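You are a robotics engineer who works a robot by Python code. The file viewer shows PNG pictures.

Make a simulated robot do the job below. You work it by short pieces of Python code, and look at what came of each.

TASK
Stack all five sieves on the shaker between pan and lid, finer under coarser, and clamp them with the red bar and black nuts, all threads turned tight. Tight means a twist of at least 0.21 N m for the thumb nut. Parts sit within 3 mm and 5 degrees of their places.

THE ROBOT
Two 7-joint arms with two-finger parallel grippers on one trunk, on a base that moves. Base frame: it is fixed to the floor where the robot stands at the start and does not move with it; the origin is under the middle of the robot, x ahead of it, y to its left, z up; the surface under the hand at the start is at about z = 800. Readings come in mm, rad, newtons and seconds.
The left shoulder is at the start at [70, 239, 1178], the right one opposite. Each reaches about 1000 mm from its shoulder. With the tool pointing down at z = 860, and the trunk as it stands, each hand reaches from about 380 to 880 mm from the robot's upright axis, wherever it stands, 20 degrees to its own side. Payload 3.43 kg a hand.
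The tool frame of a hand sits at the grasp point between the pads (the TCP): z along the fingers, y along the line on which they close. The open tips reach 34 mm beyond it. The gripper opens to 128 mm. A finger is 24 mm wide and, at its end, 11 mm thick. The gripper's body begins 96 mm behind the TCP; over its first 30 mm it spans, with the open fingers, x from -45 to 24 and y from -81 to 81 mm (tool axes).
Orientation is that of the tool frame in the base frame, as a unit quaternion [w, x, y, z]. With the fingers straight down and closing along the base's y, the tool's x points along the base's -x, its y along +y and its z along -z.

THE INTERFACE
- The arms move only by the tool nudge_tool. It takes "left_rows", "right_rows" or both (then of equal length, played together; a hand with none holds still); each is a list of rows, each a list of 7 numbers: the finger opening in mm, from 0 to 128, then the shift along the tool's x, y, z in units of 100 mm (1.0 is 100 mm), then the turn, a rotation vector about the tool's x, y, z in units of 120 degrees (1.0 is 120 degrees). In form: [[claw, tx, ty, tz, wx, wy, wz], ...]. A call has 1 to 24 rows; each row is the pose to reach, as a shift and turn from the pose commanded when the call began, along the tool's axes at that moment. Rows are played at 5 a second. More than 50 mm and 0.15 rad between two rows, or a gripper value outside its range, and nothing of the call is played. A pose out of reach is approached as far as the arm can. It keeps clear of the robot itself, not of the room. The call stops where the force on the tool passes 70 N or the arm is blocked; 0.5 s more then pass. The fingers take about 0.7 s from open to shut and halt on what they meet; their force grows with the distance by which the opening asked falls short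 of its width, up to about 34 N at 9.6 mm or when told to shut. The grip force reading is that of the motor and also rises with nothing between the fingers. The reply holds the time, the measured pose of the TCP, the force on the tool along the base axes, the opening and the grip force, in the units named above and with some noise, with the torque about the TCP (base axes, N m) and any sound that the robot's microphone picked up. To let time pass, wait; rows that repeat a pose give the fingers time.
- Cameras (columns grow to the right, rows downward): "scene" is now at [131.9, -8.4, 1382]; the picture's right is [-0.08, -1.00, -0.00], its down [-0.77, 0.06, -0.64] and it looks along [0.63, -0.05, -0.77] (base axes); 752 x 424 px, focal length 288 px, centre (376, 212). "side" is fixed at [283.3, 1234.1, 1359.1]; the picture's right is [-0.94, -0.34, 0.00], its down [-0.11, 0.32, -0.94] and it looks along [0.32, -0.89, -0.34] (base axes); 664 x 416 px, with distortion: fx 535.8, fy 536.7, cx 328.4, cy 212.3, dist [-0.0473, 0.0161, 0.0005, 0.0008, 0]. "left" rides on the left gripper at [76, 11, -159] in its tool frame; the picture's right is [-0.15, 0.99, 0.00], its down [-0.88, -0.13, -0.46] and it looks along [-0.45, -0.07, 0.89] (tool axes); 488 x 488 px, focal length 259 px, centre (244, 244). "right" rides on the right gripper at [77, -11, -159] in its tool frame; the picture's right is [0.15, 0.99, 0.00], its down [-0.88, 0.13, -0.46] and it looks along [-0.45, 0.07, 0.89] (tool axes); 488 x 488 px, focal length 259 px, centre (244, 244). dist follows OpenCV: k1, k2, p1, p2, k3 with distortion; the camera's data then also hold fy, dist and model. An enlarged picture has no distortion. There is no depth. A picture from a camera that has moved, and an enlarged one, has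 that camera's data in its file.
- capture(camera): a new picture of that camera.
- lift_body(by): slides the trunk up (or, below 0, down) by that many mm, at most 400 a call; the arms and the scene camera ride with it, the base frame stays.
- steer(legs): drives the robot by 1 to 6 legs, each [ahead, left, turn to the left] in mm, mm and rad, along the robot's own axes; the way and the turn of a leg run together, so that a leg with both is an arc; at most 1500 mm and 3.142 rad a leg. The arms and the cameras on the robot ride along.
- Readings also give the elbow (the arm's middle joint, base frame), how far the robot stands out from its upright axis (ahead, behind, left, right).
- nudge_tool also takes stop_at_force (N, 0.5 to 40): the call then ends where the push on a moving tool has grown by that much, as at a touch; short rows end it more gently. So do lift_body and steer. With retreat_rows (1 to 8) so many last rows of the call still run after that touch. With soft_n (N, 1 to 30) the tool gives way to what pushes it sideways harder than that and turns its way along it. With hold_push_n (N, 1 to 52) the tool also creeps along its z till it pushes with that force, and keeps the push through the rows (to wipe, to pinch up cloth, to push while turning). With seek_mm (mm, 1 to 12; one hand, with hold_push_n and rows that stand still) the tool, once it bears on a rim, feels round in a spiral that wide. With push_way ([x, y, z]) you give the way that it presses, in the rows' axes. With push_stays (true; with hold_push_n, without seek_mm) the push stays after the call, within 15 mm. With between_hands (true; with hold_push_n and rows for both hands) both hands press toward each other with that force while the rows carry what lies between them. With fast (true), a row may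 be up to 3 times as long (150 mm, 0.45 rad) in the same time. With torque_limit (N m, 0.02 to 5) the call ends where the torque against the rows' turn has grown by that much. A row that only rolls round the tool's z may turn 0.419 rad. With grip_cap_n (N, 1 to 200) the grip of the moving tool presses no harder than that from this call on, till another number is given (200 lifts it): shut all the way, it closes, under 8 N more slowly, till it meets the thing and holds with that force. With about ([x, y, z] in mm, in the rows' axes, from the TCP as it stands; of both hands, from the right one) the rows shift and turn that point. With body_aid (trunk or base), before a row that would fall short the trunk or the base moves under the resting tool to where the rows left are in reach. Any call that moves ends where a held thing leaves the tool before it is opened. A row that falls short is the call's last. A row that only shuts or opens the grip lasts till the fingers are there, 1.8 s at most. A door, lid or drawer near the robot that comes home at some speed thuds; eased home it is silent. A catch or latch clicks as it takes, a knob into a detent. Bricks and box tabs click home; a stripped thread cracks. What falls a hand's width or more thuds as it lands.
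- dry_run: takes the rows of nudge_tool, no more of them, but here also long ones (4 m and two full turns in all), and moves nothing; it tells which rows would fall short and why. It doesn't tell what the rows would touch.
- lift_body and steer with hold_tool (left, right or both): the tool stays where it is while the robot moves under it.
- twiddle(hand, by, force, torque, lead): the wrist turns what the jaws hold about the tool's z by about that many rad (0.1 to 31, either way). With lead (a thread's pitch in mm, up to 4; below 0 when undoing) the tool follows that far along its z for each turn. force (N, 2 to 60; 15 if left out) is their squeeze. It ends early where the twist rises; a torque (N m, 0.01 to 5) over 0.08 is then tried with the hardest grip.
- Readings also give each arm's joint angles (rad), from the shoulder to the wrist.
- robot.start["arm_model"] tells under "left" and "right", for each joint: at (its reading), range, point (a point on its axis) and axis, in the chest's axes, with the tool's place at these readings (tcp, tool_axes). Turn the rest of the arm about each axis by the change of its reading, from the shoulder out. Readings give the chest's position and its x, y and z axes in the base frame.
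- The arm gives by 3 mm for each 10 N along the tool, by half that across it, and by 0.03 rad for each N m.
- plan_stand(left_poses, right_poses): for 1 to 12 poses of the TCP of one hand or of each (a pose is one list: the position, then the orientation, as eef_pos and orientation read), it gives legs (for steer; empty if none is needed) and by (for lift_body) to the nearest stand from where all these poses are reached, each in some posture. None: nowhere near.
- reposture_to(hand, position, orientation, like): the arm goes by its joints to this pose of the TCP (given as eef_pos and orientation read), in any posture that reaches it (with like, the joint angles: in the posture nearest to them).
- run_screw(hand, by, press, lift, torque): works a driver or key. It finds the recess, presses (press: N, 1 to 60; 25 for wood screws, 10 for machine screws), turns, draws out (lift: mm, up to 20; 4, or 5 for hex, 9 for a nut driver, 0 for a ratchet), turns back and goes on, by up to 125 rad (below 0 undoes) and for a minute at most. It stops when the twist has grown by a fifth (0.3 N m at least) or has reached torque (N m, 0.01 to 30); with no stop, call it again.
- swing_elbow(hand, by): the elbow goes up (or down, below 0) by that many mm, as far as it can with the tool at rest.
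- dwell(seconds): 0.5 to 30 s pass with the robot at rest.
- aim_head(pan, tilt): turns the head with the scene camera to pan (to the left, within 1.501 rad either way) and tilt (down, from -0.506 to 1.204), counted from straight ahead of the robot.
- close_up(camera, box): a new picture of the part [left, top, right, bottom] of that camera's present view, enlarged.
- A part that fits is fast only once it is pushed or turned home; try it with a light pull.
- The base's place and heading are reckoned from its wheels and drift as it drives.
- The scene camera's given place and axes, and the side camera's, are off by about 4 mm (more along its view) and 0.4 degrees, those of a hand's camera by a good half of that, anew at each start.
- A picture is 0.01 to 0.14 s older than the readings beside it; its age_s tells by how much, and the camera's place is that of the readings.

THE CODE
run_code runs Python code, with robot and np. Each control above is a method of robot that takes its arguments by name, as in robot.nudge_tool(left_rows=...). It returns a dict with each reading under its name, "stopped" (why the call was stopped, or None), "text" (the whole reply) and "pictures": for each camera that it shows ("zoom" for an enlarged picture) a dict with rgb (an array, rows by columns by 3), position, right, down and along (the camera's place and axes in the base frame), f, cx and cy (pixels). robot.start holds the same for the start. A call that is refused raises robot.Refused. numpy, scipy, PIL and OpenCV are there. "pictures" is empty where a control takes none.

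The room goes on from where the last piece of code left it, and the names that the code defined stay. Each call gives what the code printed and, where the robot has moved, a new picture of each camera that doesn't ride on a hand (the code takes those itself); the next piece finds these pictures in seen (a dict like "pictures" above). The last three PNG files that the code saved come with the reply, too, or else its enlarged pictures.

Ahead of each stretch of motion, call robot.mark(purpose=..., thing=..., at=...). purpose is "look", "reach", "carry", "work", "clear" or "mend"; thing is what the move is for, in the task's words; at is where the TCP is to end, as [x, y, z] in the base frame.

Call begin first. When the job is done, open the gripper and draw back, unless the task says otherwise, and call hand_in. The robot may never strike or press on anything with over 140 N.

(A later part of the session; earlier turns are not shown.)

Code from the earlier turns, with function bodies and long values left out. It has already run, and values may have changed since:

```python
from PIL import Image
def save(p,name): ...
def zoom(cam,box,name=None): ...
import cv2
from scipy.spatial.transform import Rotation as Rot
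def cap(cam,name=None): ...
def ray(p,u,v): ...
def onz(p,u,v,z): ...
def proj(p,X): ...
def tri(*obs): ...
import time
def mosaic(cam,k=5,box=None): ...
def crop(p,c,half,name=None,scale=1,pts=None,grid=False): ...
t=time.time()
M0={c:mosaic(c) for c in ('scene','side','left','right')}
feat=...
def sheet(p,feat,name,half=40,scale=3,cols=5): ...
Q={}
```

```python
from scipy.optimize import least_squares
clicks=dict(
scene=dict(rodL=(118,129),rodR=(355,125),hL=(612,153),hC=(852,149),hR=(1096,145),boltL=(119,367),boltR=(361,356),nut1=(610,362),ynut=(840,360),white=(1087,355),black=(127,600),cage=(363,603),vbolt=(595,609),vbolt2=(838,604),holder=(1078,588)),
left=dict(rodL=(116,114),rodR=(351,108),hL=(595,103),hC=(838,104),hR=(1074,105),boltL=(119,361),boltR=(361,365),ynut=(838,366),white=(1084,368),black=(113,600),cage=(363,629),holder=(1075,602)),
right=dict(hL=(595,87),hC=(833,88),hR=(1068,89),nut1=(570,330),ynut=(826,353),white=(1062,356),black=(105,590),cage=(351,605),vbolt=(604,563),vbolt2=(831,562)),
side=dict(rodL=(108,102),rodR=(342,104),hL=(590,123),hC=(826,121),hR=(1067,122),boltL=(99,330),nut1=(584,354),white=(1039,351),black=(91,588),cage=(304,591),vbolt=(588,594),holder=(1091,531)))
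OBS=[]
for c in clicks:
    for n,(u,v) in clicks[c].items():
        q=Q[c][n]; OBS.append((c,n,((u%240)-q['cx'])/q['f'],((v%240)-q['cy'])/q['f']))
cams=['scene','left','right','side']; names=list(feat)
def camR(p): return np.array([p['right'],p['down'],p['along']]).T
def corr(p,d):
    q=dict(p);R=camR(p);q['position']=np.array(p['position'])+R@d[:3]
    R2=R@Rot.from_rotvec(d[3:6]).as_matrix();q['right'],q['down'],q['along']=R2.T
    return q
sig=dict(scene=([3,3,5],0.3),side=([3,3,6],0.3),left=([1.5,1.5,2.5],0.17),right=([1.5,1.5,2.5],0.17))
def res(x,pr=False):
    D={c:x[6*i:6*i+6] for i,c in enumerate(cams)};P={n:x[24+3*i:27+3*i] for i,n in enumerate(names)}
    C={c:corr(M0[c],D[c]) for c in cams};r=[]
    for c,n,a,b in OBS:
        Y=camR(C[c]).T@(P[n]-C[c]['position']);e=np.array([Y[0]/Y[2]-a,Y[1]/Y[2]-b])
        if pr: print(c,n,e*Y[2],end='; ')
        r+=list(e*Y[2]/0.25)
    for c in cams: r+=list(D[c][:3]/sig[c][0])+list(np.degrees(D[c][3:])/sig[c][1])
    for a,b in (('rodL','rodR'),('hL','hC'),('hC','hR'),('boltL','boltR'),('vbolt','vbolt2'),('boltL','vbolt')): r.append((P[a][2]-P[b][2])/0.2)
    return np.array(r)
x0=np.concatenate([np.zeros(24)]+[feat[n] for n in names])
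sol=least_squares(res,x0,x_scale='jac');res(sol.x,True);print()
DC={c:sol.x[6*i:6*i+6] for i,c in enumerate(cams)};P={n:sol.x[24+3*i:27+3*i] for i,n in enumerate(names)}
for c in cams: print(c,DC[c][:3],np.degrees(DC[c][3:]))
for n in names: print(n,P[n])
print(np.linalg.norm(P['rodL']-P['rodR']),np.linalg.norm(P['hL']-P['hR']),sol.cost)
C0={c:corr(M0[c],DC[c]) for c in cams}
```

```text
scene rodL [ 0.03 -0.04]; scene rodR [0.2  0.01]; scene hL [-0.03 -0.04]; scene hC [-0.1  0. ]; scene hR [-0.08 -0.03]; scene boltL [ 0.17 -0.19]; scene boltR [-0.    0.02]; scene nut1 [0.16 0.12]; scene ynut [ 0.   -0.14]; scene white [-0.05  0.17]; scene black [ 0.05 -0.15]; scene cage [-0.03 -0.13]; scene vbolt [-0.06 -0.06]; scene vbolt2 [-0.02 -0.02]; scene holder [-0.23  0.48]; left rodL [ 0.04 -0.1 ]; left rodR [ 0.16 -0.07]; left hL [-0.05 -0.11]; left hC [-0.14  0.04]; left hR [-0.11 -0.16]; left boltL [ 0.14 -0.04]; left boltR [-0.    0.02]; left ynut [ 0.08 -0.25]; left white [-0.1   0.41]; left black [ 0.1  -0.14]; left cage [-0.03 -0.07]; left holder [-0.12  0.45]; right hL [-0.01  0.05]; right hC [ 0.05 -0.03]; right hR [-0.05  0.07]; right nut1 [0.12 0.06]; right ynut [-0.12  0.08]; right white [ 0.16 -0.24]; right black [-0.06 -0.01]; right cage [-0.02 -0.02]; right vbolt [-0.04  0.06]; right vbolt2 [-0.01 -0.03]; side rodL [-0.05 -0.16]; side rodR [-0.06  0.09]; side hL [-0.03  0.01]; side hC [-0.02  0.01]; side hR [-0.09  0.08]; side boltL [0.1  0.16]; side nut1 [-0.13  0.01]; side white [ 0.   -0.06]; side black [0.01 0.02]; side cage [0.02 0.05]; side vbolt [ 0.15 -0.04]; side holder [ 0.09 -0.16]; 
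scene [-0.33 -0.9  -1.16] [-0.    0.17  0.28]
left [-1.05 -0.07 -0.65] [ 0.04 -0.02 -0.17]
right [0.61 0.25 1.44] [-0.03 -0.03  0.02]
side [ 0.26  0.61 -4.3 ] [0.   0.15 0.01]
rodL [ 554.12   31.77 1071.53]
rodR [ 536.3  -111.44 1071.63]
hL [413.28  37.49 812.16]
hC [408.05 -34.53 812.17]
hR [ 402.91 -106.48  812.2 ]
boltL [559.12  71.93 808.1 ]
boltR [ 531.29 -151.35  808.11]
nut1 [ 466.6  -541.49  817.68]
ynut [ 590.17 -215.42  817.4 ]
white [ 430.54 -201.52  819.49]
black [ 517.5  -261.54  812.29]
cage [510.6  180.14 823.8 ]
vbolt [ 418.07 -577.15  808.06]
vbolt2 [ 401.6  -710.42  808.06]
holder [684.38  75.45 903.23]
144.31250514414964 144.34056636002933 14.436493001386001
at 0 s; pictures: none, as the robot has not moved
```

```python
from scipy.ndimage import map_coordinates, gaussian_filter1d
def ortho(p,c,half=65,s=3,circles=()):
    # view from above: up = +x, left = +y
    n=int(2*half*s);a=(np.arange(n)-n/2)/s
    V,U=np.meshgrid(a,a,indexing='ij')
    X=np.stack([c[0]-V,c[1]-U,np.full_like(U,c[2])],-1).reshape(-1,3)
    uv=proj(p,X).reshape(n,n,2).astype(np.float32)
    im=cv2.remap(p['rgb'],uv[...,0],uv[...,1],cv2.INTER_CUBIC)
    for r in circles:
        for th in np.linspace(0,2*np.pi,48,endpoint=False):
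            cv2.circle(im,(int(round(n/2+r*s*np.cos(th))),int(round(n/2+r*s*np.sin(th)))),1,(0,255,255),-1)
    cv2.drawMarker(im,(n//2,n//2),(0,255,255),cv2.MARKER_CROSS,9,1)
    return im
def circ(c,r,n=60,R=None):
    th=np.linspace(0,2*np.pi,n,endpoint=False)
    v=np.stack([r*np.cos(th),r*np.sin(th),0*th],1)
    if R is not None: v=v@R.T
    return np.array(c)+v
def tile(ims,name,cols=3):
    ims=list(ims)
    while len(ims)%cols: ims.append(np.zeros_like(ims[0]))
    Image.fromarray(np.vstack([np.hstack(ims[i:i+cols]) for i in range(0,len(ims),cols)])).save(name)
sh=(P['rodL']+P['rodR'])/2;print(sh)
G=dict(pan=[616,-357,833],s02=[446,-378,833],s05=[587,-539,833],s1=[567,389,833],s2=[802,-711,833],s4=[692,-866,833])
tile([ortho(C0[c],G[n],circles=(52,)) for n in ('pan','s02') for c in cams],'a.png',4)
tile([ortho(C0[c],[sh[0],sh[1],865],half=80,circles=(48,55)) for c in ('scene','left','side')],'b.png',3)
```

```text
[ 545.21  -39.84 1071.58]
at 0 s; pictures: a.png, b.png
```

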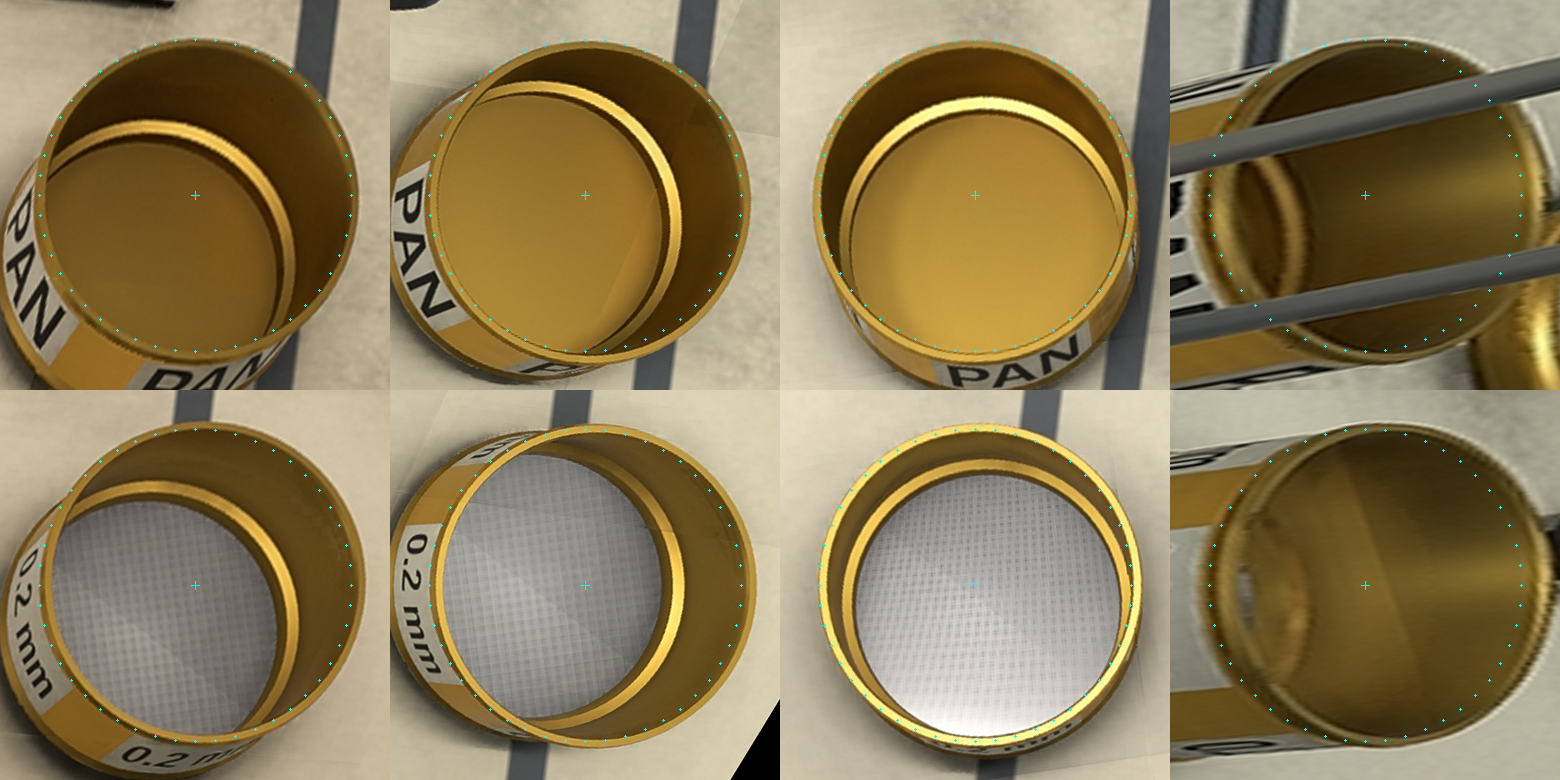

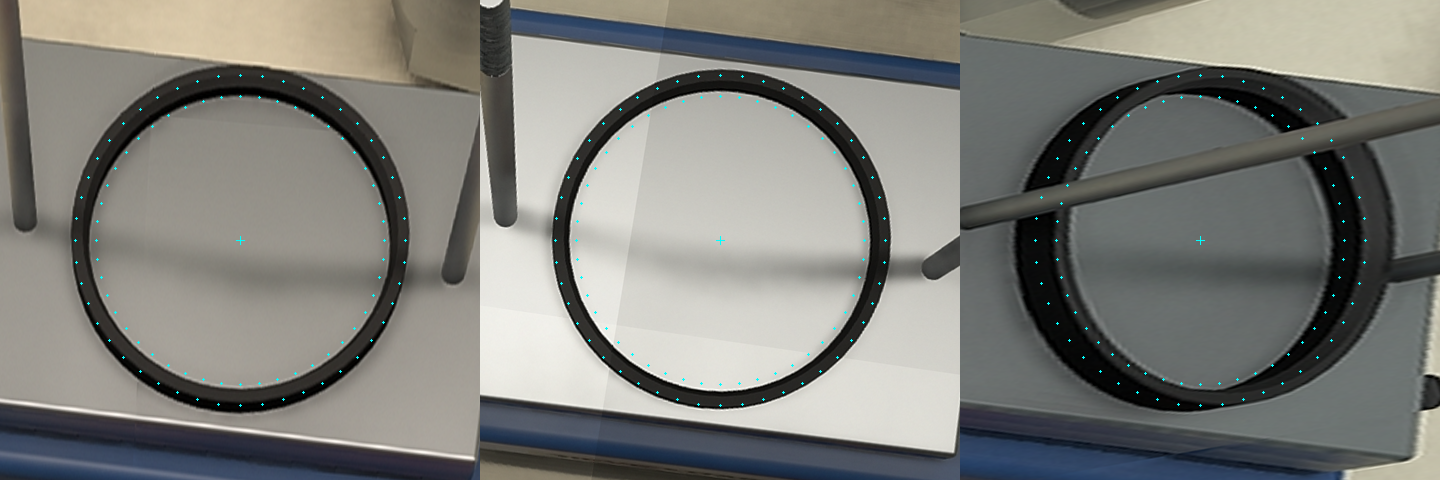

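```python
G['pan']=[613.9,-358,833];G['s02']=[446.1,-380.7,833]
tile([ortho(C0[c],G[n],circles=(53.7,)) for n,c in (('s05','scene'),('s05','right'),('s1','scene'),('s1','left'),('s2','scene'),('s2','side'),('s4','scene'),('s4','right'))],'a.png',4)
G['lid']=[793,-513,806]
tile([crop(C0[c],G['lid'],130,None,2)['rgb'] for c in cams],'b.png',2)
crop(C0['side'],(965,335,812),(60,45),'c.png',8);
```

```text
at 0 s; pictures: a.png, b.png, c.png
```

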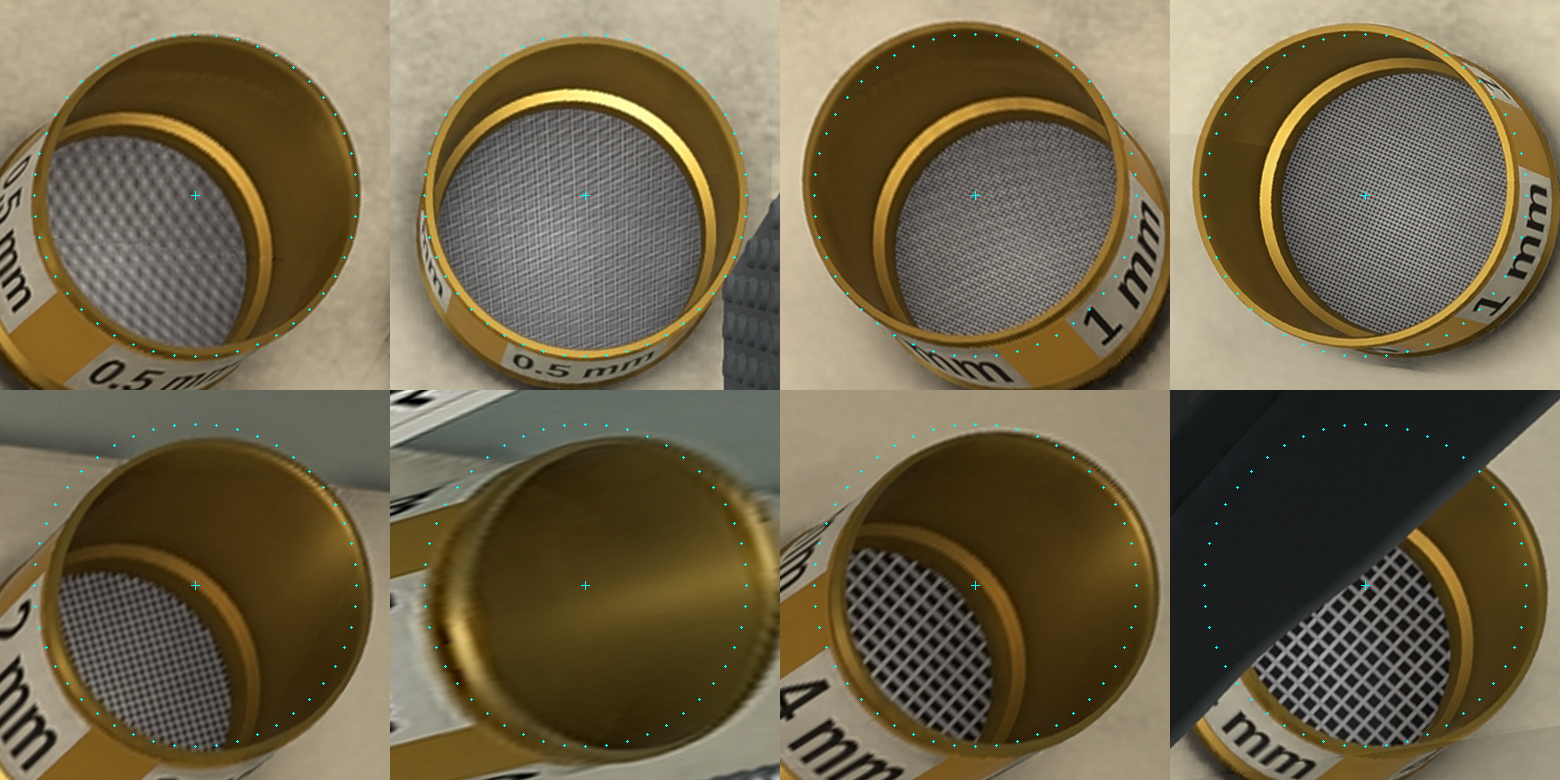

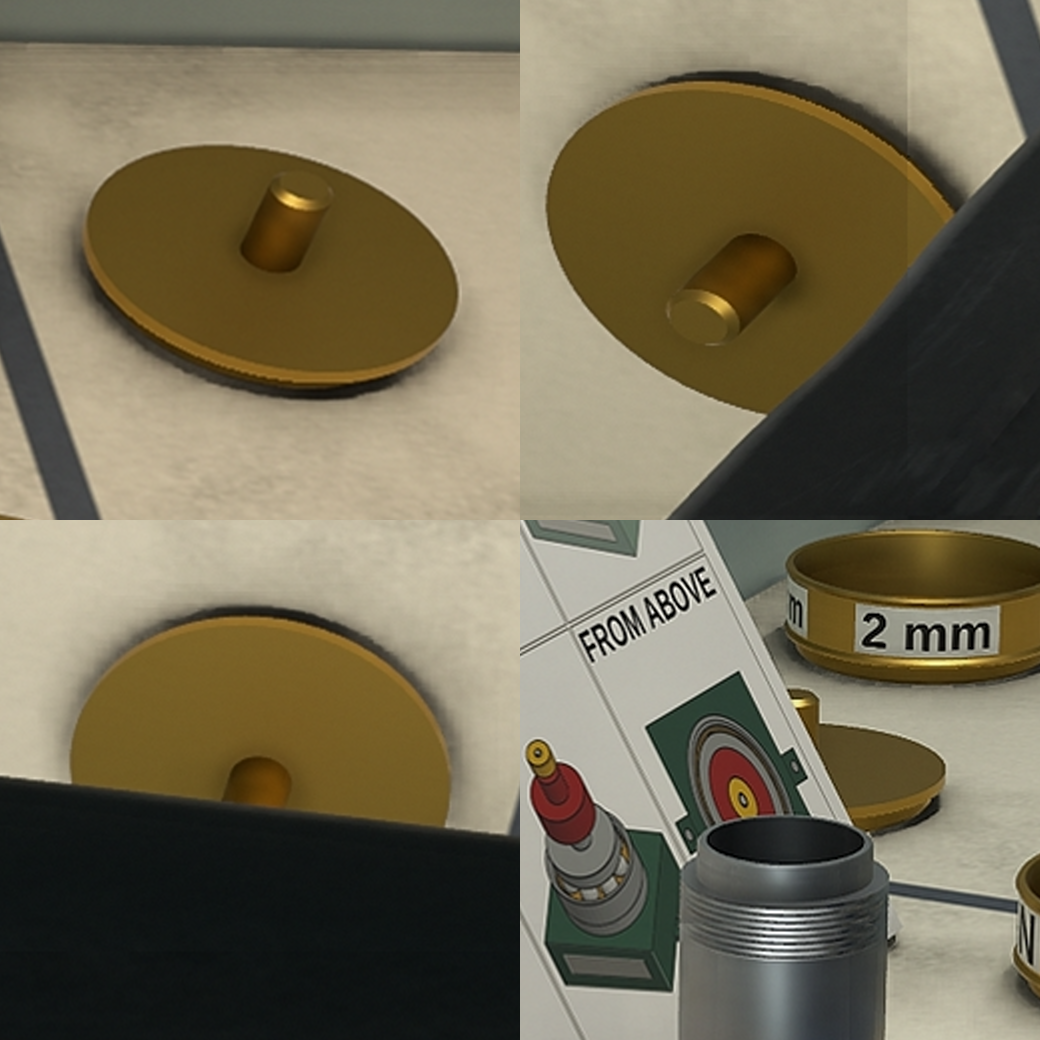

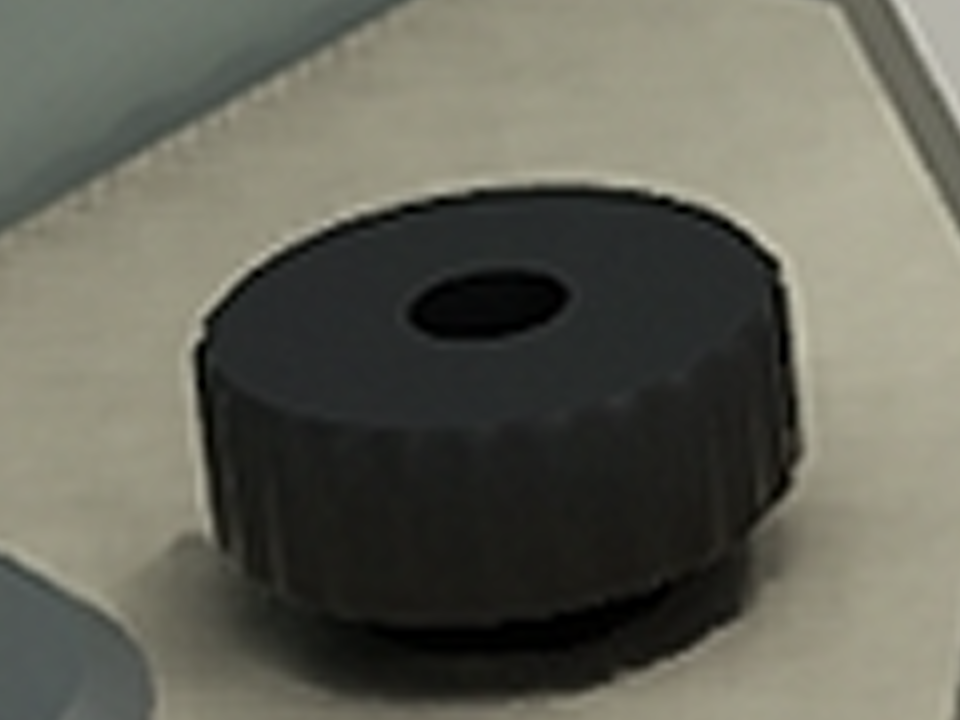

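```python
qs={c:crop(C0[c],G['lid'],130,None,2) for c in cams}
print('knob top',tri((qs['scene'],302,186),(qs['left'],702-520,323)))
print('knob base',tri((qs['scene'],271,253),(qs['left'],761-520,262),(qs['right'],261,782-520)))
q=crop(C0['side'],(965,335,812),(60,45),None,8);G['nut2']=onz(q,489,303,817.7);print('nut2',G['nut2'], 'dia',np.linalg.norm(onz(q,200,345,817.7)-onz(q,780,268,817.7)))
G['s05']=[586.2,-539.5,833];G['s1']=[570.5,392.4,833];G['s2']=[797,-715,833];G['s4']=[689,-872.3,833];G['nut1']=P['nut1']
sc=C0['scene'];k=1/.45
def sp(u,v,z=800): return onz(sc,u*k,v*k,z)
print('table front',sp(0,666),sp(850,696),sp(1690,722),'back',sp(222,283),sp(1507,308),'right edge',sp(1690,487))
print('calo board bottom',sp(347,452),sp(692,459),' mill board bottom',sp(765,393),sp(1089,399))
sd=C0['side']
q=crop(sd,(1300,1150),(600,650),'a.png',0.8)
for n,(u,v) in dict(caloTL=(269,174),caloTR=(673,180),millTL=(755,130),millTR=(1130,135)).items():
    print(n,sp(u,v,1030))
print('vessel top',sp(910,362,900))
print('base front', onz(sc,865*k,890*k,250),onz(C0['left'],200*5,58*5,250),onz(C0['right'],345*5,120*5,250))
```

```text
knob top (array([ 790.11, -512.69,  836.61]), [0.24, 0.24])
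knob base (array([ 788.85, -512.11,  812.25]), [0.2, 0.18, 0.09])
nut2 [961.78 338.11 817.7 ] dia 31.29022717666038
table front [450.12 765.24 800.  ] [352.58 -29.64 800.  ] [ 265.16 -768.8   800.  ] back [1082.42  881.62  800.  ] [  847.22 -1048.09   800.  ] right edge [  511.27 -1010.03   800.  ]
calo board bottom [701.59 547.43 800.  ] [654.01 132.35 800.  ]  mill board bottom [760.79  44.88 800.  ] [ 712.87 -371.7   800.  ]
caloTL [ 929.1   589.95 1030.  ]
caloTR [ 872.87  125.54 1030.  ]
millTL [ 996.03   33.39 1030.  ]
millTR [ 939.38 -431.13 1030.  ]
vessel top [ 689.54 -127.66  900.  ]
base front [268.07 -46.01 250.  ] [ 254.49 -106.73  250.  ] [274.22 -21.11 250.  ]
at 0 s; pictures: a.png
```

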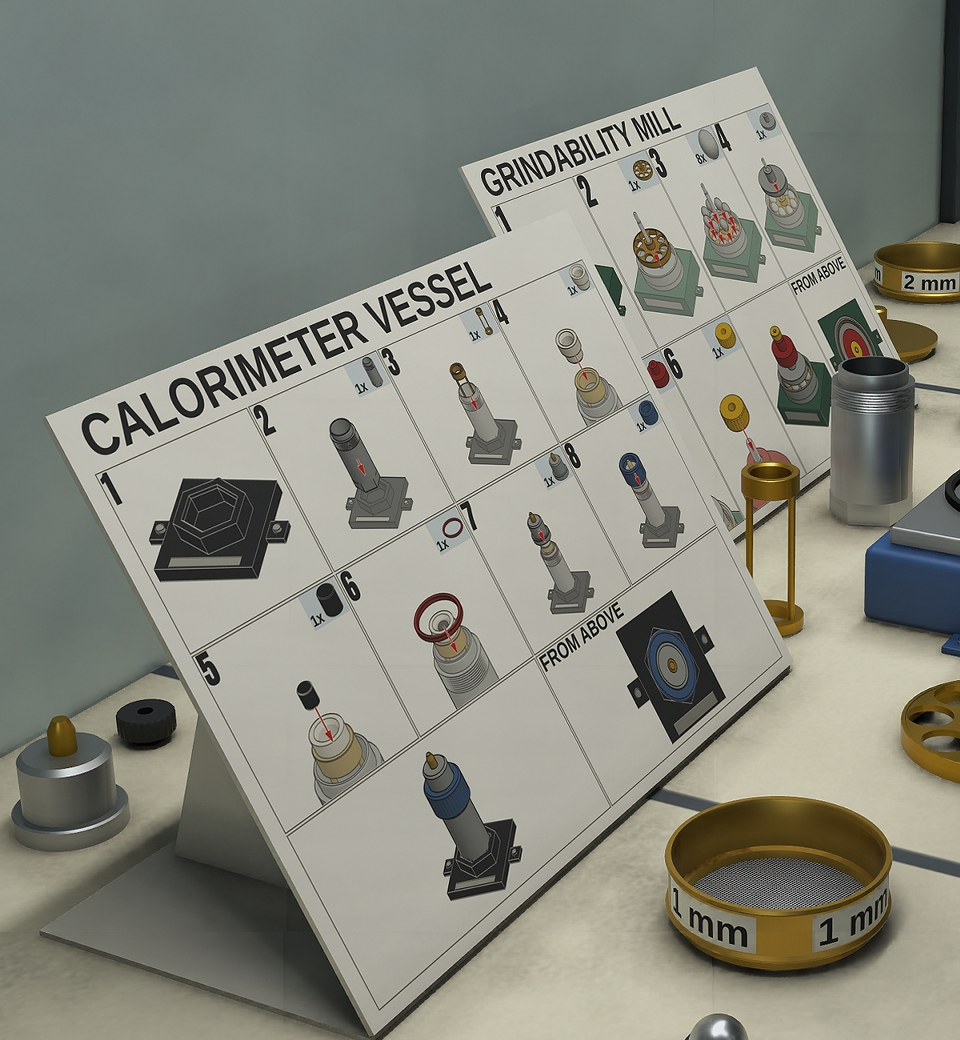

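```python
B={}
for n,a,b in (('caloTL',(269,174),(47,416)),('caloTR',(673,180),(570,207)),('millTL',(755,130),(460,167)),('millTR',(1130,135),(756,67)),('caloBL',(347,452),(373,1036)),('caloBR',(692,459),(791,666)),('vessel',(910,362),(872,366))):
    X,e=tri((sc,a[0]*k,a[1]*k),(q,*b));B[n]=X;print(n,X,e)
print('foot back corner',onz(q,40,935,803),'cap',onz(q,70,818,800),'table back',onz(q,0,755,800),onz(q,160,668,800))
AM=robot.start['arm_model']
def Rq(q): return Rot.from_quat([q[1],q[2],q[3],q[0]]).as_matrix()
def qR(R):
    x,y,z,w=Rot.from_matrix(R).as_quat();return [float(w),float(x),float(y),float(z)]
def fk(hand,q):
    m=AM[hand];R=np.eye(3);t=np.zeros(3);pts=[];axs=[]
    for i in range(7):
        p=np.array(m['point'][i]);a=np.array(m['axis'][i]);a=a/np.linalg.norm(a)
        pts.append(R@p+t);axs.append(R@a)
        Ri=Rot.from_rotvec(a*(q[i]-m['at'][i])).as_matrix()
        t=R@(p-Ri@p)+t;R=R@Ri
    return R@np.array(m['tcp'])+t,R@np.array(m['tool_axes']).T,np.array(pts),np.array(axs)
for h in ('left','right'):
    p,R,pts,_=fk(h,robot.start[h+'_joint angles'])
    Rc=np.array(robot.start['chest axes']).T
    print(h,Rc@p+robot.start['chest position'],robot.start[h+'_eef_pos'],np.linalg.norm(np.diff(pts,axis=0),axis=1))
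    q0=list(AM[h]['at']);
    for e in (0.035,0.3,0.5,0.8,1.2,2.5):
        q0[3]=e;pts=fk(h,q0)[2];print(e,round(np.linalg.norm(pts[5]-pts[1])),end='; ')
    print()
```

```text
caloTL [ 849.96  530.4  1065.66] [0.52, 0.52]
caloTR [ 796.46  111.72 1066.87] [0.38, 0.38]
millTL [ 910.38   29.26 1065.43] [0.37, 0.37]
millTR [ 857.95 -388.46 1065.62] [0.02, 0.02]
caloBL [702.12 546.73 801.61] [1.51, 1.51]
caloBR [651.22 131.74 802.42] [0.47, 0.47]
vessel [ 678.59 -125.25  910.55] [0.8, 0.8]
foot back corner [889.79 529.17 803.  ] cap [948.02 427.54 800.  ] table back [1027.33  382.08  800.  ] [1008.34  257.9   800.  ]
left [ 517.56   15.53 1217.02] [522.3, 12.9, 1213.5] [ 76.1  128.55 301.6  112.55 228.94  55.  ]
0.035 766; 0.3 766; 0.5 758; 0.8 731; 1.2 670; 2.5 315; 
right [ 374.28 -415.15 1246.54] [380.1, -418.3, 1244.0] [ 76.2  128.47 301.67 112.57 228.8   55.  ]
0.035 766; 0.3 766; 0.5 758; 0.8 731; 1.2 670; 2.5 315;
at 0 s; pictures: none, as the robot has not moved
```

```python
from scipy.spatial.transform import Slerp
ST=dict(robot.start)
def upd(r):
    for k_,v in r.items():
        if k_ not in('pictures',): ST[k_]=v
    return r
def pose(h): return np.array(ST[h+'_eef_pos'],float),Rq(ST[h+'_orientation'])
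def Rdown(phi):
    a=np.radians(phi);x=np.array([np.cos(a),np.sin(a),0]);z=np.array([0,0,-1.]);return np.array([x,np.cross(z,x),z]).T
def yaw(R): return np.degrees(np.arctan2(R[1,0],R[0,0]))%360
def blend(W,rad):
    W=[np.array(w,float) for w in W];out=[W[0]]
    if np.isscalar(rad): rad=[rad]*(len(W)-2)
    for i in range(1,len(W)-1):
        a,b,c=W[i-1],W[i],W[i+1];la=np.linalg.norm(a-b);lc=np.linalg.norm(c-b)
        ra=min(rad[i-1],la*(0.85 if i==1 else 0.5));rc=min(rad[i-1],lc*(0.85 if i==len(W)-2 else 0.5))
        p0=b+(a-b)/la*ra;p2=b+(c-b)/lc*rc
        for t in np.linspace(0,1,25): out.append((1-t)**2*p0+2*t*(1-t)*b+t*t*p2)
    out.append(W[-1]);out=np.array(out)
    s=np.concatenate([[0],np.cumsum(np.linalg.norm(np.diff(out,axis=0),axis=1))])
    return out,s
def prof(n,ramp=3):
    v=np.array([min(1,(i+0.7)/ramp,(n-i-0.4)/(ramp+0.5)) for i in range(n)]);return np.cumsum(v)/v.sum()
def plan(h,W,R=None,g=None,rad=80,n=None,vmax=44,rspan=(0,1),gspan=(0,1),start=None,g0=None):
    p0,R0=start if start is not None else pose(h)
    if R is None: R=R0
    if np.isscalar(R): R=Rdown(R)
    pts,s=blend([p0]+list(W),rad);rv=Rot.from_matrix(R0.T@R).as_rotvec()
    if g0 is None: g0=GRIP[h]
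    if g is None: g=g0
    def build(n):
        u=prof(n);X=np.stack([np.interp(u*s[-1],s,pts[:,j]) for j in range(3)],1)
        w=np.clip((u-rspan[0])/(rspan[1]-rspan[0]),0,1);wg=np.clip((u-gspan[0])/(gspan[1]-gspan[0]),0,1)
        ok=np.linalg.norm(np.diff(np.vstack([p0,X]),axis=0),axis=1).max()<=vmax and np.diff(np.r_[0,w]).max()*np.linalg.norm(rv)<=0.14
        return ok,[[float(g0+(g-g0)*wg[i])]+[float(v) for v in R0.T@(X[i]-p0)/100]+[float(v) for v in rv*w[i]/np.radians(120)] for i in range(n)]
    if n is not None: return build(n)[1]
    for n in range(2,80):
        ok,rows=build(n)
        if ok: return rows
GRIP=dict(left=128.,right=128.)
def show(h):
    p,R=pose(h)
    print(h,p,'yaw %.2f'%yaw(R),'tilt',np.degrees(R[:2,2]),'F',ST[h+'_contact_force'],'T',ST[h+'_wrist_torque'],'w',ST[h+'_grip_width'],'gf',ST[h+'_finger_force'],'q',ST[h+'_joint angles'],'elbow',ST[h+'_elbow'])
def go(left=None,right=None,**kw):
    a={}
    if left is not None: a['left_rows']=left;GRIP['left']=left[-1][0]
    if right is not None: a['right_rows']=right;GRIP['right']=right[-1][0]
    r=upd(robot.nudge_tool(**a,**kw))
    print('t',r.get('clock'),'stopped:',r['stopped'],'chest',ST['chest position'],[l for l in r['text'].split('\n') if 'sound' in l.lower() or 'heard' in l.lower()])
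    for h in ('left','right'):
        if h+'_rows' in a: show(h)
    return r
pan=np.array(G['pan']);s1=np.array(G['s1'])
rr=plan('right',[[pan[0],pan[1],1020],[pan[0],pan[1],900]],115,rspan=(0,0.85))
ll=plan('left',[[545,230,1213],[s1[0],s1[1],1080],[s1[0],s1[1],960]],231,n=len(rr),rspan=(0,0.9))
print(len(rr),len(plan('left',[[545,230,1213],[s1[0],s1[1],1080],[s1[0],s1[1],960]],231)))
print(robot.dry_run(left_rows=ll,right_rows=rr)['text'])
print(robot.capture(camera='right')['text'])
for h,ps in (('right',[([545,-40,906],115),([545,-40,1145],115),([446,-381,844],115),([586,-540,844],115)]),('left',[([545,-40,980],231),([545,-40,1145],231),([570,392,844],231)])):
    print(robot.plan_stand(**{h+'_poses':[list(p)+qR(Rdown(a)) for p,a in ps]})['text'])
```

```text
13 16
every row is in reach
taken
legs: [[0.0, 0.0, 0.262]]
by: 0.0
legs: []
by: 0.0
at 0 s; pictures: scene, side
```

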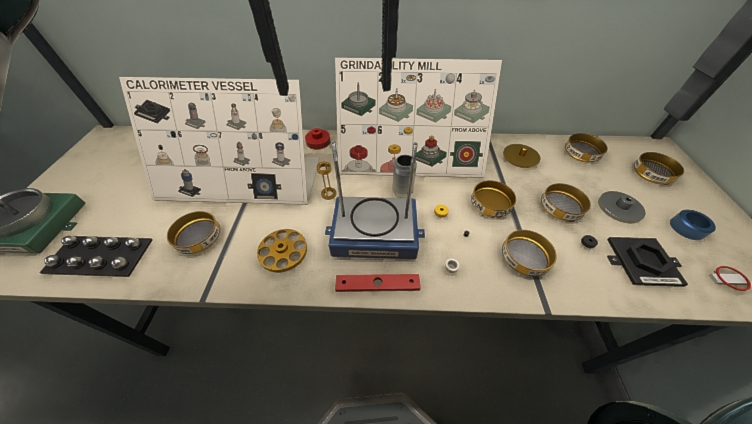

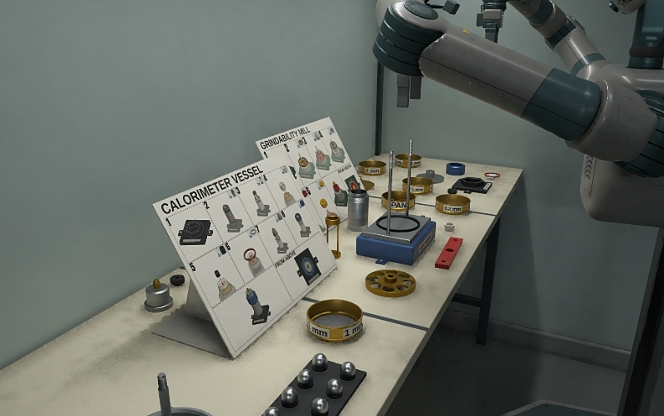

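```python
def ps(left=None,right=None):
    a={}
    if left: a['left_poses']=[[float(v) for v in p]+qR(Rdown(y)) for p,y in left]
    if right: a['right_poses']=[[float(v) for v in p]+qR(Rdown(y)) for p,y in right]
    return robot.plan_stand(**a)['text'].replace('\n',' ')
for p_ in [([545,-40,906],115),([545,-40,1145],115),([545,-40,1125],115),([446,-381,844],115),([586,-540,844],115),([614,-358,844],115),([797,-715,844],115),([689,-872,844],115),([790,-512,850],115),([467,-541,838],115),([408,-35,838],86)]:
    print(p_,ps(right=[p_]))
print(ps(right=[([797,-715,844],115),([689,-872,844],115),([790,-512,850],115),([545,-40,1000],115)]))
print(ps(left=[([962,338,838],173),([962,338,1130],173)]))
rows=plan('right',[[pan[0],pan[1],1020],[pan[0],pan[1],844],[pan[0],pan[1]+1,1140],[545,-40,1140],[545,-40,906]],115,rspan=(0,0.3),rad=[80,1,80,60],n=24)
l2=plan('left',[[545,230,1213],[s1[0],s1[1],1080],[s1[0],s1[1],960]],231,n=8,rspan=(0,0.9));l2+= [l2[-1]]*16
print(robot.dry_run(right_rows=rows,left_rows=l2)['text'])
```

```text
([545, -40, 906], 115) legs: [] by: 100.0
([545, -40, 1145], 115) legs: [[0.0, 75.0, 0.0]] by: 0.0
([545, -40, 1125], 115) legs: [[-75.0, 0.0, 0.0]] by: 0.0
([446, -381, 844], 115) legs: [] by: 0.0
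([586, -540, 844], 115) legs: [] by: 0.0
([614, -358, 844], 115) legs: [] by: 0.0
([797, -715, 844], 115) legs: [[225.0, -150.0, 0.0]] by: 0.0
([689, -872, 844], 115) legs: [[225.0, -225.0, 0.0]] by: 0.0
([790, -512, 850], 115) legs: [[150.0, -75.0, 0.0]] by: 0.0
([467, -541, 838], 115) legs: [] by: 0.0
([408, -35, 838], 86) legs: [] by: 0.0
legs: [[225.0, -225.0, 0.0]] by: 0.0
legs: [[300.0, 75.0, 0.0]] by: 0.0
every row is in reach
at 0 s; pictures: scene, side
```

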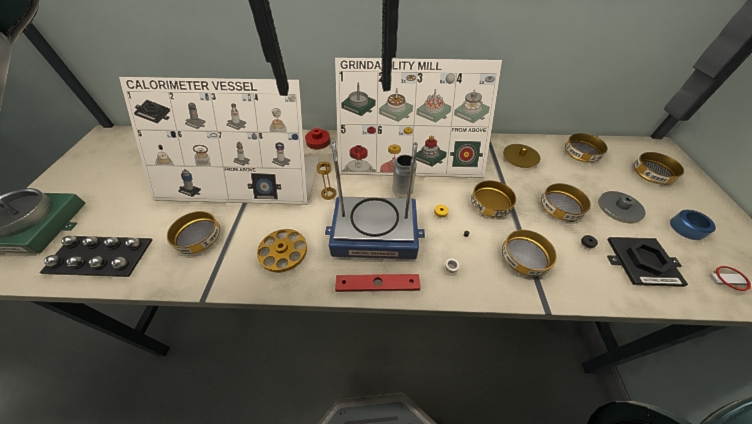

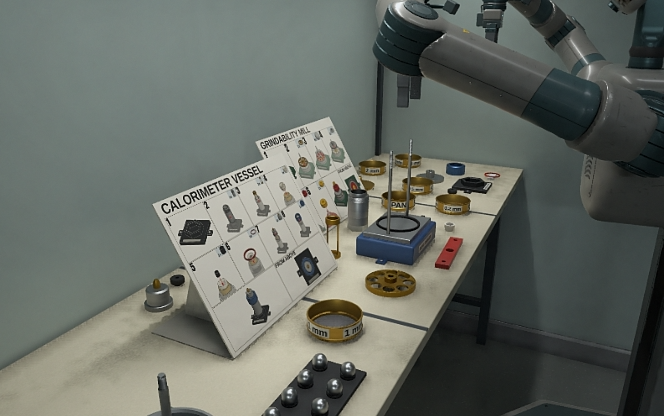

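```python
def mark(purpose,thing,at): robot.mark(purpose=purpose,thing=thing,at=[float(v) for v in at])
mark('reach','pan',[pan[0],pan[1],844])
rr=plan('right',[[pan[0],pan[1],1020],[pan[0],pan[1],890]],115,rspan=(0,0.85),n=16,rad=110)
ll=plan('left',[[s1[0],s1[1],1200],[s1[0],s1[1],960]],231,n=16,rspan=(0,0.9),rad=200)
r=go(left=ll,right=rr);print(r['text']);print(r['pictures'].keys())
pr=cap('right','a.png');pl=cap('left','b.png')
```

```text
t 4.5 stopped: None chest [4.8, 0.5, 1177.8] []
left [570.6 393.7 961.3] yaw 231.03 tilt [-0.16 -0.2 ] F [0.7, 0.3, -0.1] T [0.04, 0.0, -0.01] w 128.0 gf 0.1 q [1.78, 1.073, -1.792, 1.845, -1.487, 1.504, -1.494] elbow [299.8, 603.2, 1217.8]
right [ 613.  -357.1  891.7] yaw 114.75 tilt [ 0.03 -0.16] F [0.0, 0.0, -0.1] T [-0.03, 0.0, 0.01] w 128.2 gf 0.0 q [1.88, 0.871, -2.169, 1.719, -1.421, 1.19, -1.241] elbow [357.6, -549.7, 1247.6]
clock: 4.5
left_eef_pos: [570.6, 393.7, 961.3]
left_orientation: [-0.002, -0.431, 0.903, -0.001]
left_contact_force: [0.7, 0.3, -0.1]
left_wrist_torque: [0.04, 0.0, -0.01]
left_grip_width: 128.0
left_finger_force: 0.1
left_joint angles: [1.78, 1.073, -1.792, 1.845, -1.487, 1.504, -1.494]
left_elbow: [299.8, 603.2, 1217.8]
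right_eef_pos: [613.0, -357.1, 891.7]
right_orientation: [0.001, 0.539, 0.842, -0.001]
right_contact_force: [0.0, 0.0, -0.1]
right_wrist_torque: [-0.03, 0.0, 0.01]
right_grip_width: 128.2
right_finger_force: 0.0
right_joint angles: [1.88, 0.871, -2.169, 1.719, -1.421, 1.19, -1.241]
right_elbow: [357.6, -549.7, 1247.6]
left joints allow a turn about the tool's z of: [1.396, -4.538]
right joints allow a turn about the tool's z of: [4.189, -1.745]
trunk travel left (down, up): [-658.0, 282.0]
robot x, y, heading: [3.5, 1.8, -0.001]
stands out: [692.0, 299.0, 680.0, 636.0]
chest position: [4.8, 0.5, 1177.8]
chest axes: [[1.0, 0.0, -0.0039], [0.0, 1.0, -0.0002], [0.0039, 0.0002, 1.0]]
head pan, tilt: [-0.08, 0.878]
dict_keys([])
at 4 s; pictures: scene, side, a.png, b.png
```

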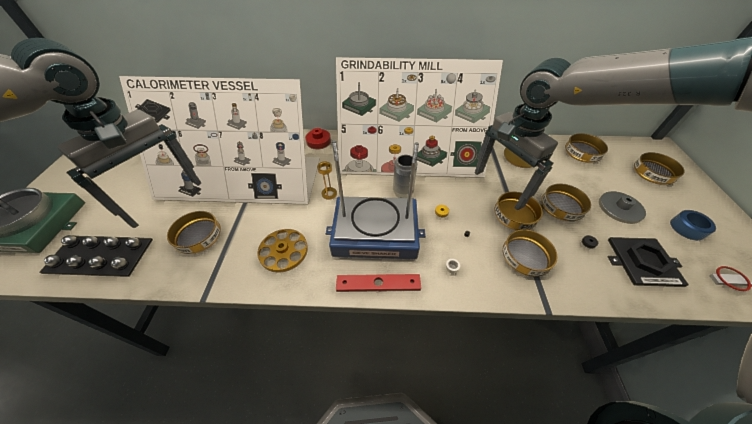

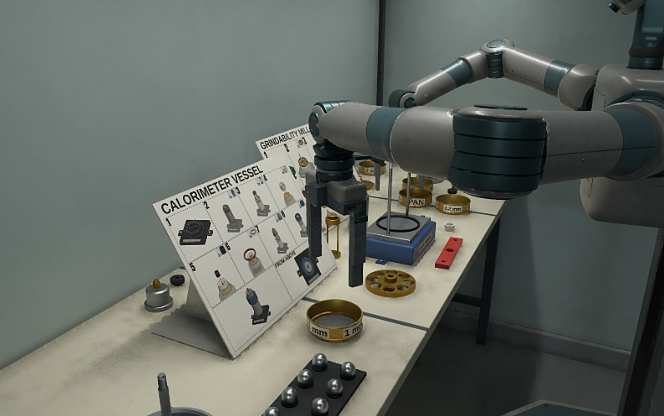

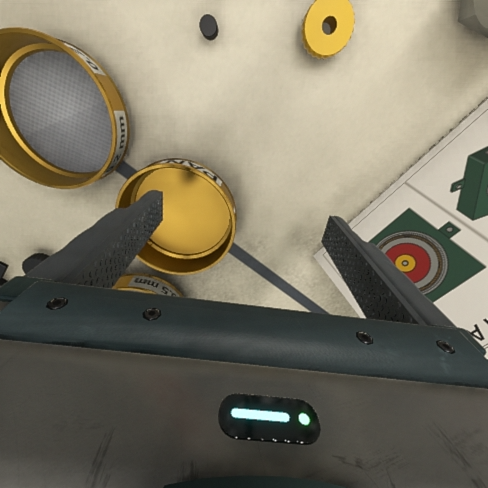

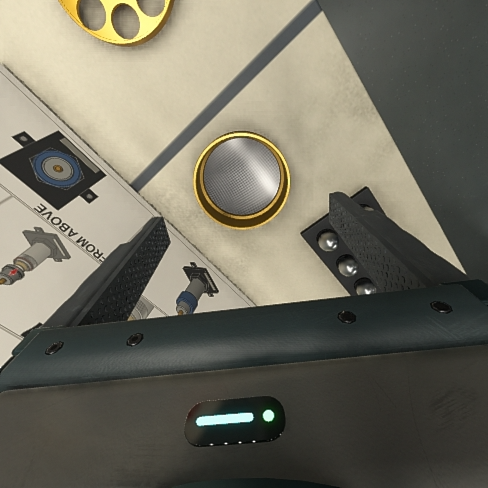

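```python
def zc(cam,box):
    p=zoom(cam,[float(v) for v in box]);p['cx']-=0.5;p['cy']-=0.5
    p['raw']={k_:p[k_] for k_ in('position','right','down','along')}
    return corr(p,DC[cam])
def full(cam):
    p=cap(cam);p['cx']-=0.5;p['cy']-=0.5
    p['raw']={k_:p[k_] for k_ in('position','right','down','along')}
    return corr(p,DC[cam])
def look(cam,X,half_mm):
    p=full(cam);H,W=p['rgb'].shape[:2];u,v=proj(p,X)[0]
    z=(np.array(X)-p['position'])@p['along'];d=np.linalg.norm(np.array(X)-p['position']);h=max(half_mm*p['f']/z*d/z,H/12);h=min(h,H/2);w=h*W/H
    u=np.clip(u,w,W-w);v=np.clip(v,h,H-h)
    return zc(cam,[u-w,v-h,u+w,v+h])
pr=full('right');c=onz(pr,175,220,833);print(c)
a=look('right',c,70);b=look('scene',c,70);e=look('left',s1,70)
tile([ortho(a,c,circles=(53.7,),s=4),ortho(b,c,circles=(53.7,),s=4),ortho(e,s1,circles=(53.7,),s=4)],'a.png')
p=zc('scene',[440,120,720,290]);
crop(p,(376,212),(376,212),'b.png',2,pts=np.vstack([circ(G[n],53.7) for n in('pan','s02','s05','s2','s4')]+[circ(G['nut1'],16),circ([789,-512,812],53.7)]));
```

```text
[ 567.63 -400.76  833.  ]
at 4 s; pictures: a.png, b.png
```

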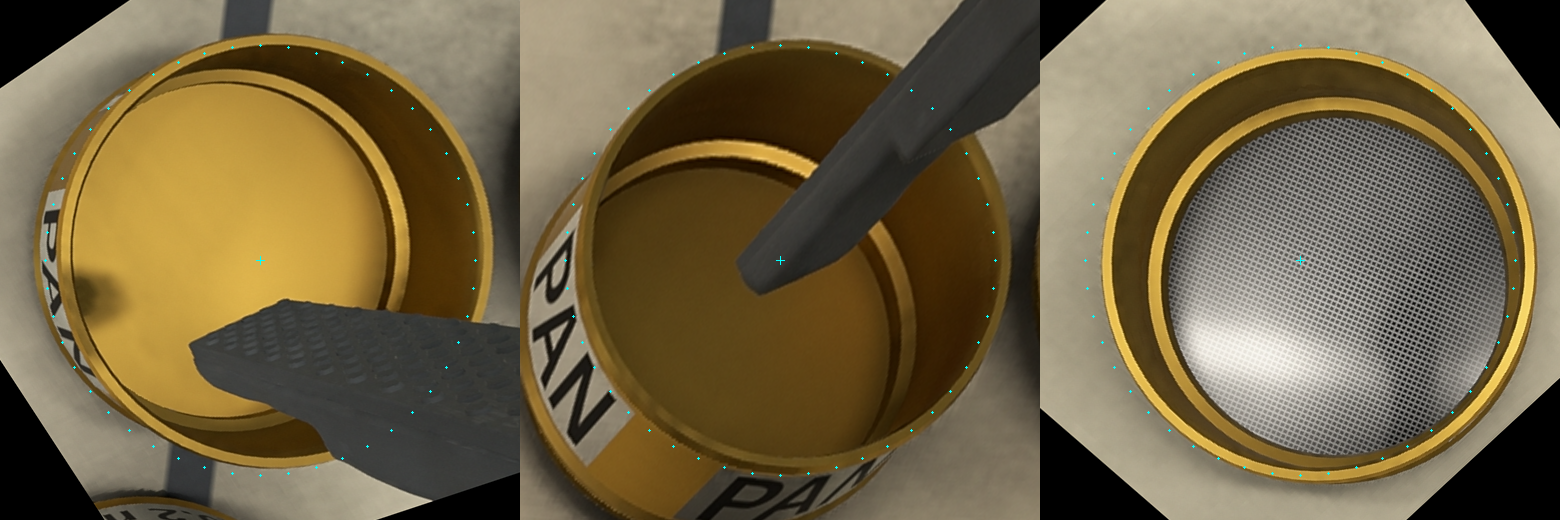

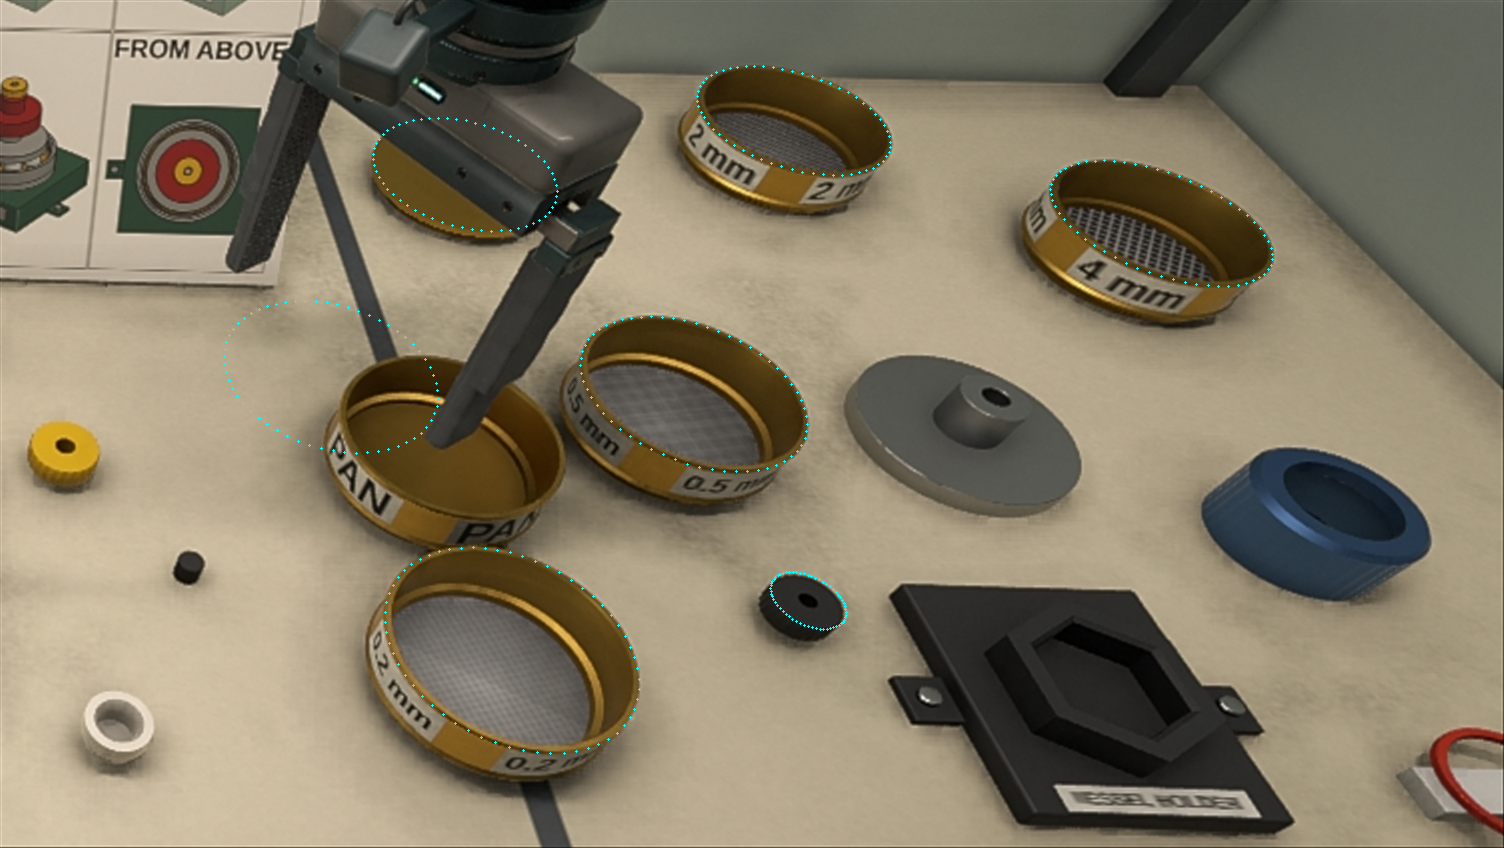

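```python
G['pan']=[569.8,-404.7,833];pan=np.array(G['pan'])
ims=[];FQ={}
for h in ('left','right'):
    p0,R0=pose(h)
    pp=full(h);print(h,'cam in tool raw',R0.T@(pp['raw']['position']-p0),np.round(R0.T@camR(pp['raw']),4).tolist())
    for sg in (-1,1):
        X=p0+R0@np.array([0,64*sg,25])
        a=look(h,X,25);FQ[h,sg]=(a,p0,R0)
        pts=[p0+R0@np.array([x,64*sg,z]) for x in(-12,0,12) for z in (34,24,14,4,-6)]
        ims.append(crop(a,(244,244),244,None,1.4,pts=pts)['shown'])
tile(ims,'a.png',2)
tile([ortho(look('scene',s1,70),s1,circles=(53.7,),s=4),ortho(look('side',s1,70),s1,circles=(53.7,),s=4)],'b.png',2)
```

```text
left cam in tool raw [  76.9    11.8  -159.46] [[-0.146, -0.8799, -0.4522], [0.9893, -0.13, -0.0665], [-0.0002, -0.4571, 0.8895]]
right cam in tool raw [  75.83  -11.96 -160.2 ] [[0.1464, -0.8811, -0.4496], [0.9892, 0.1298, 0.0678], [-0.0013, -0.4548, 0.8906]]
at 4 s; pictures: a.png, b.png
```

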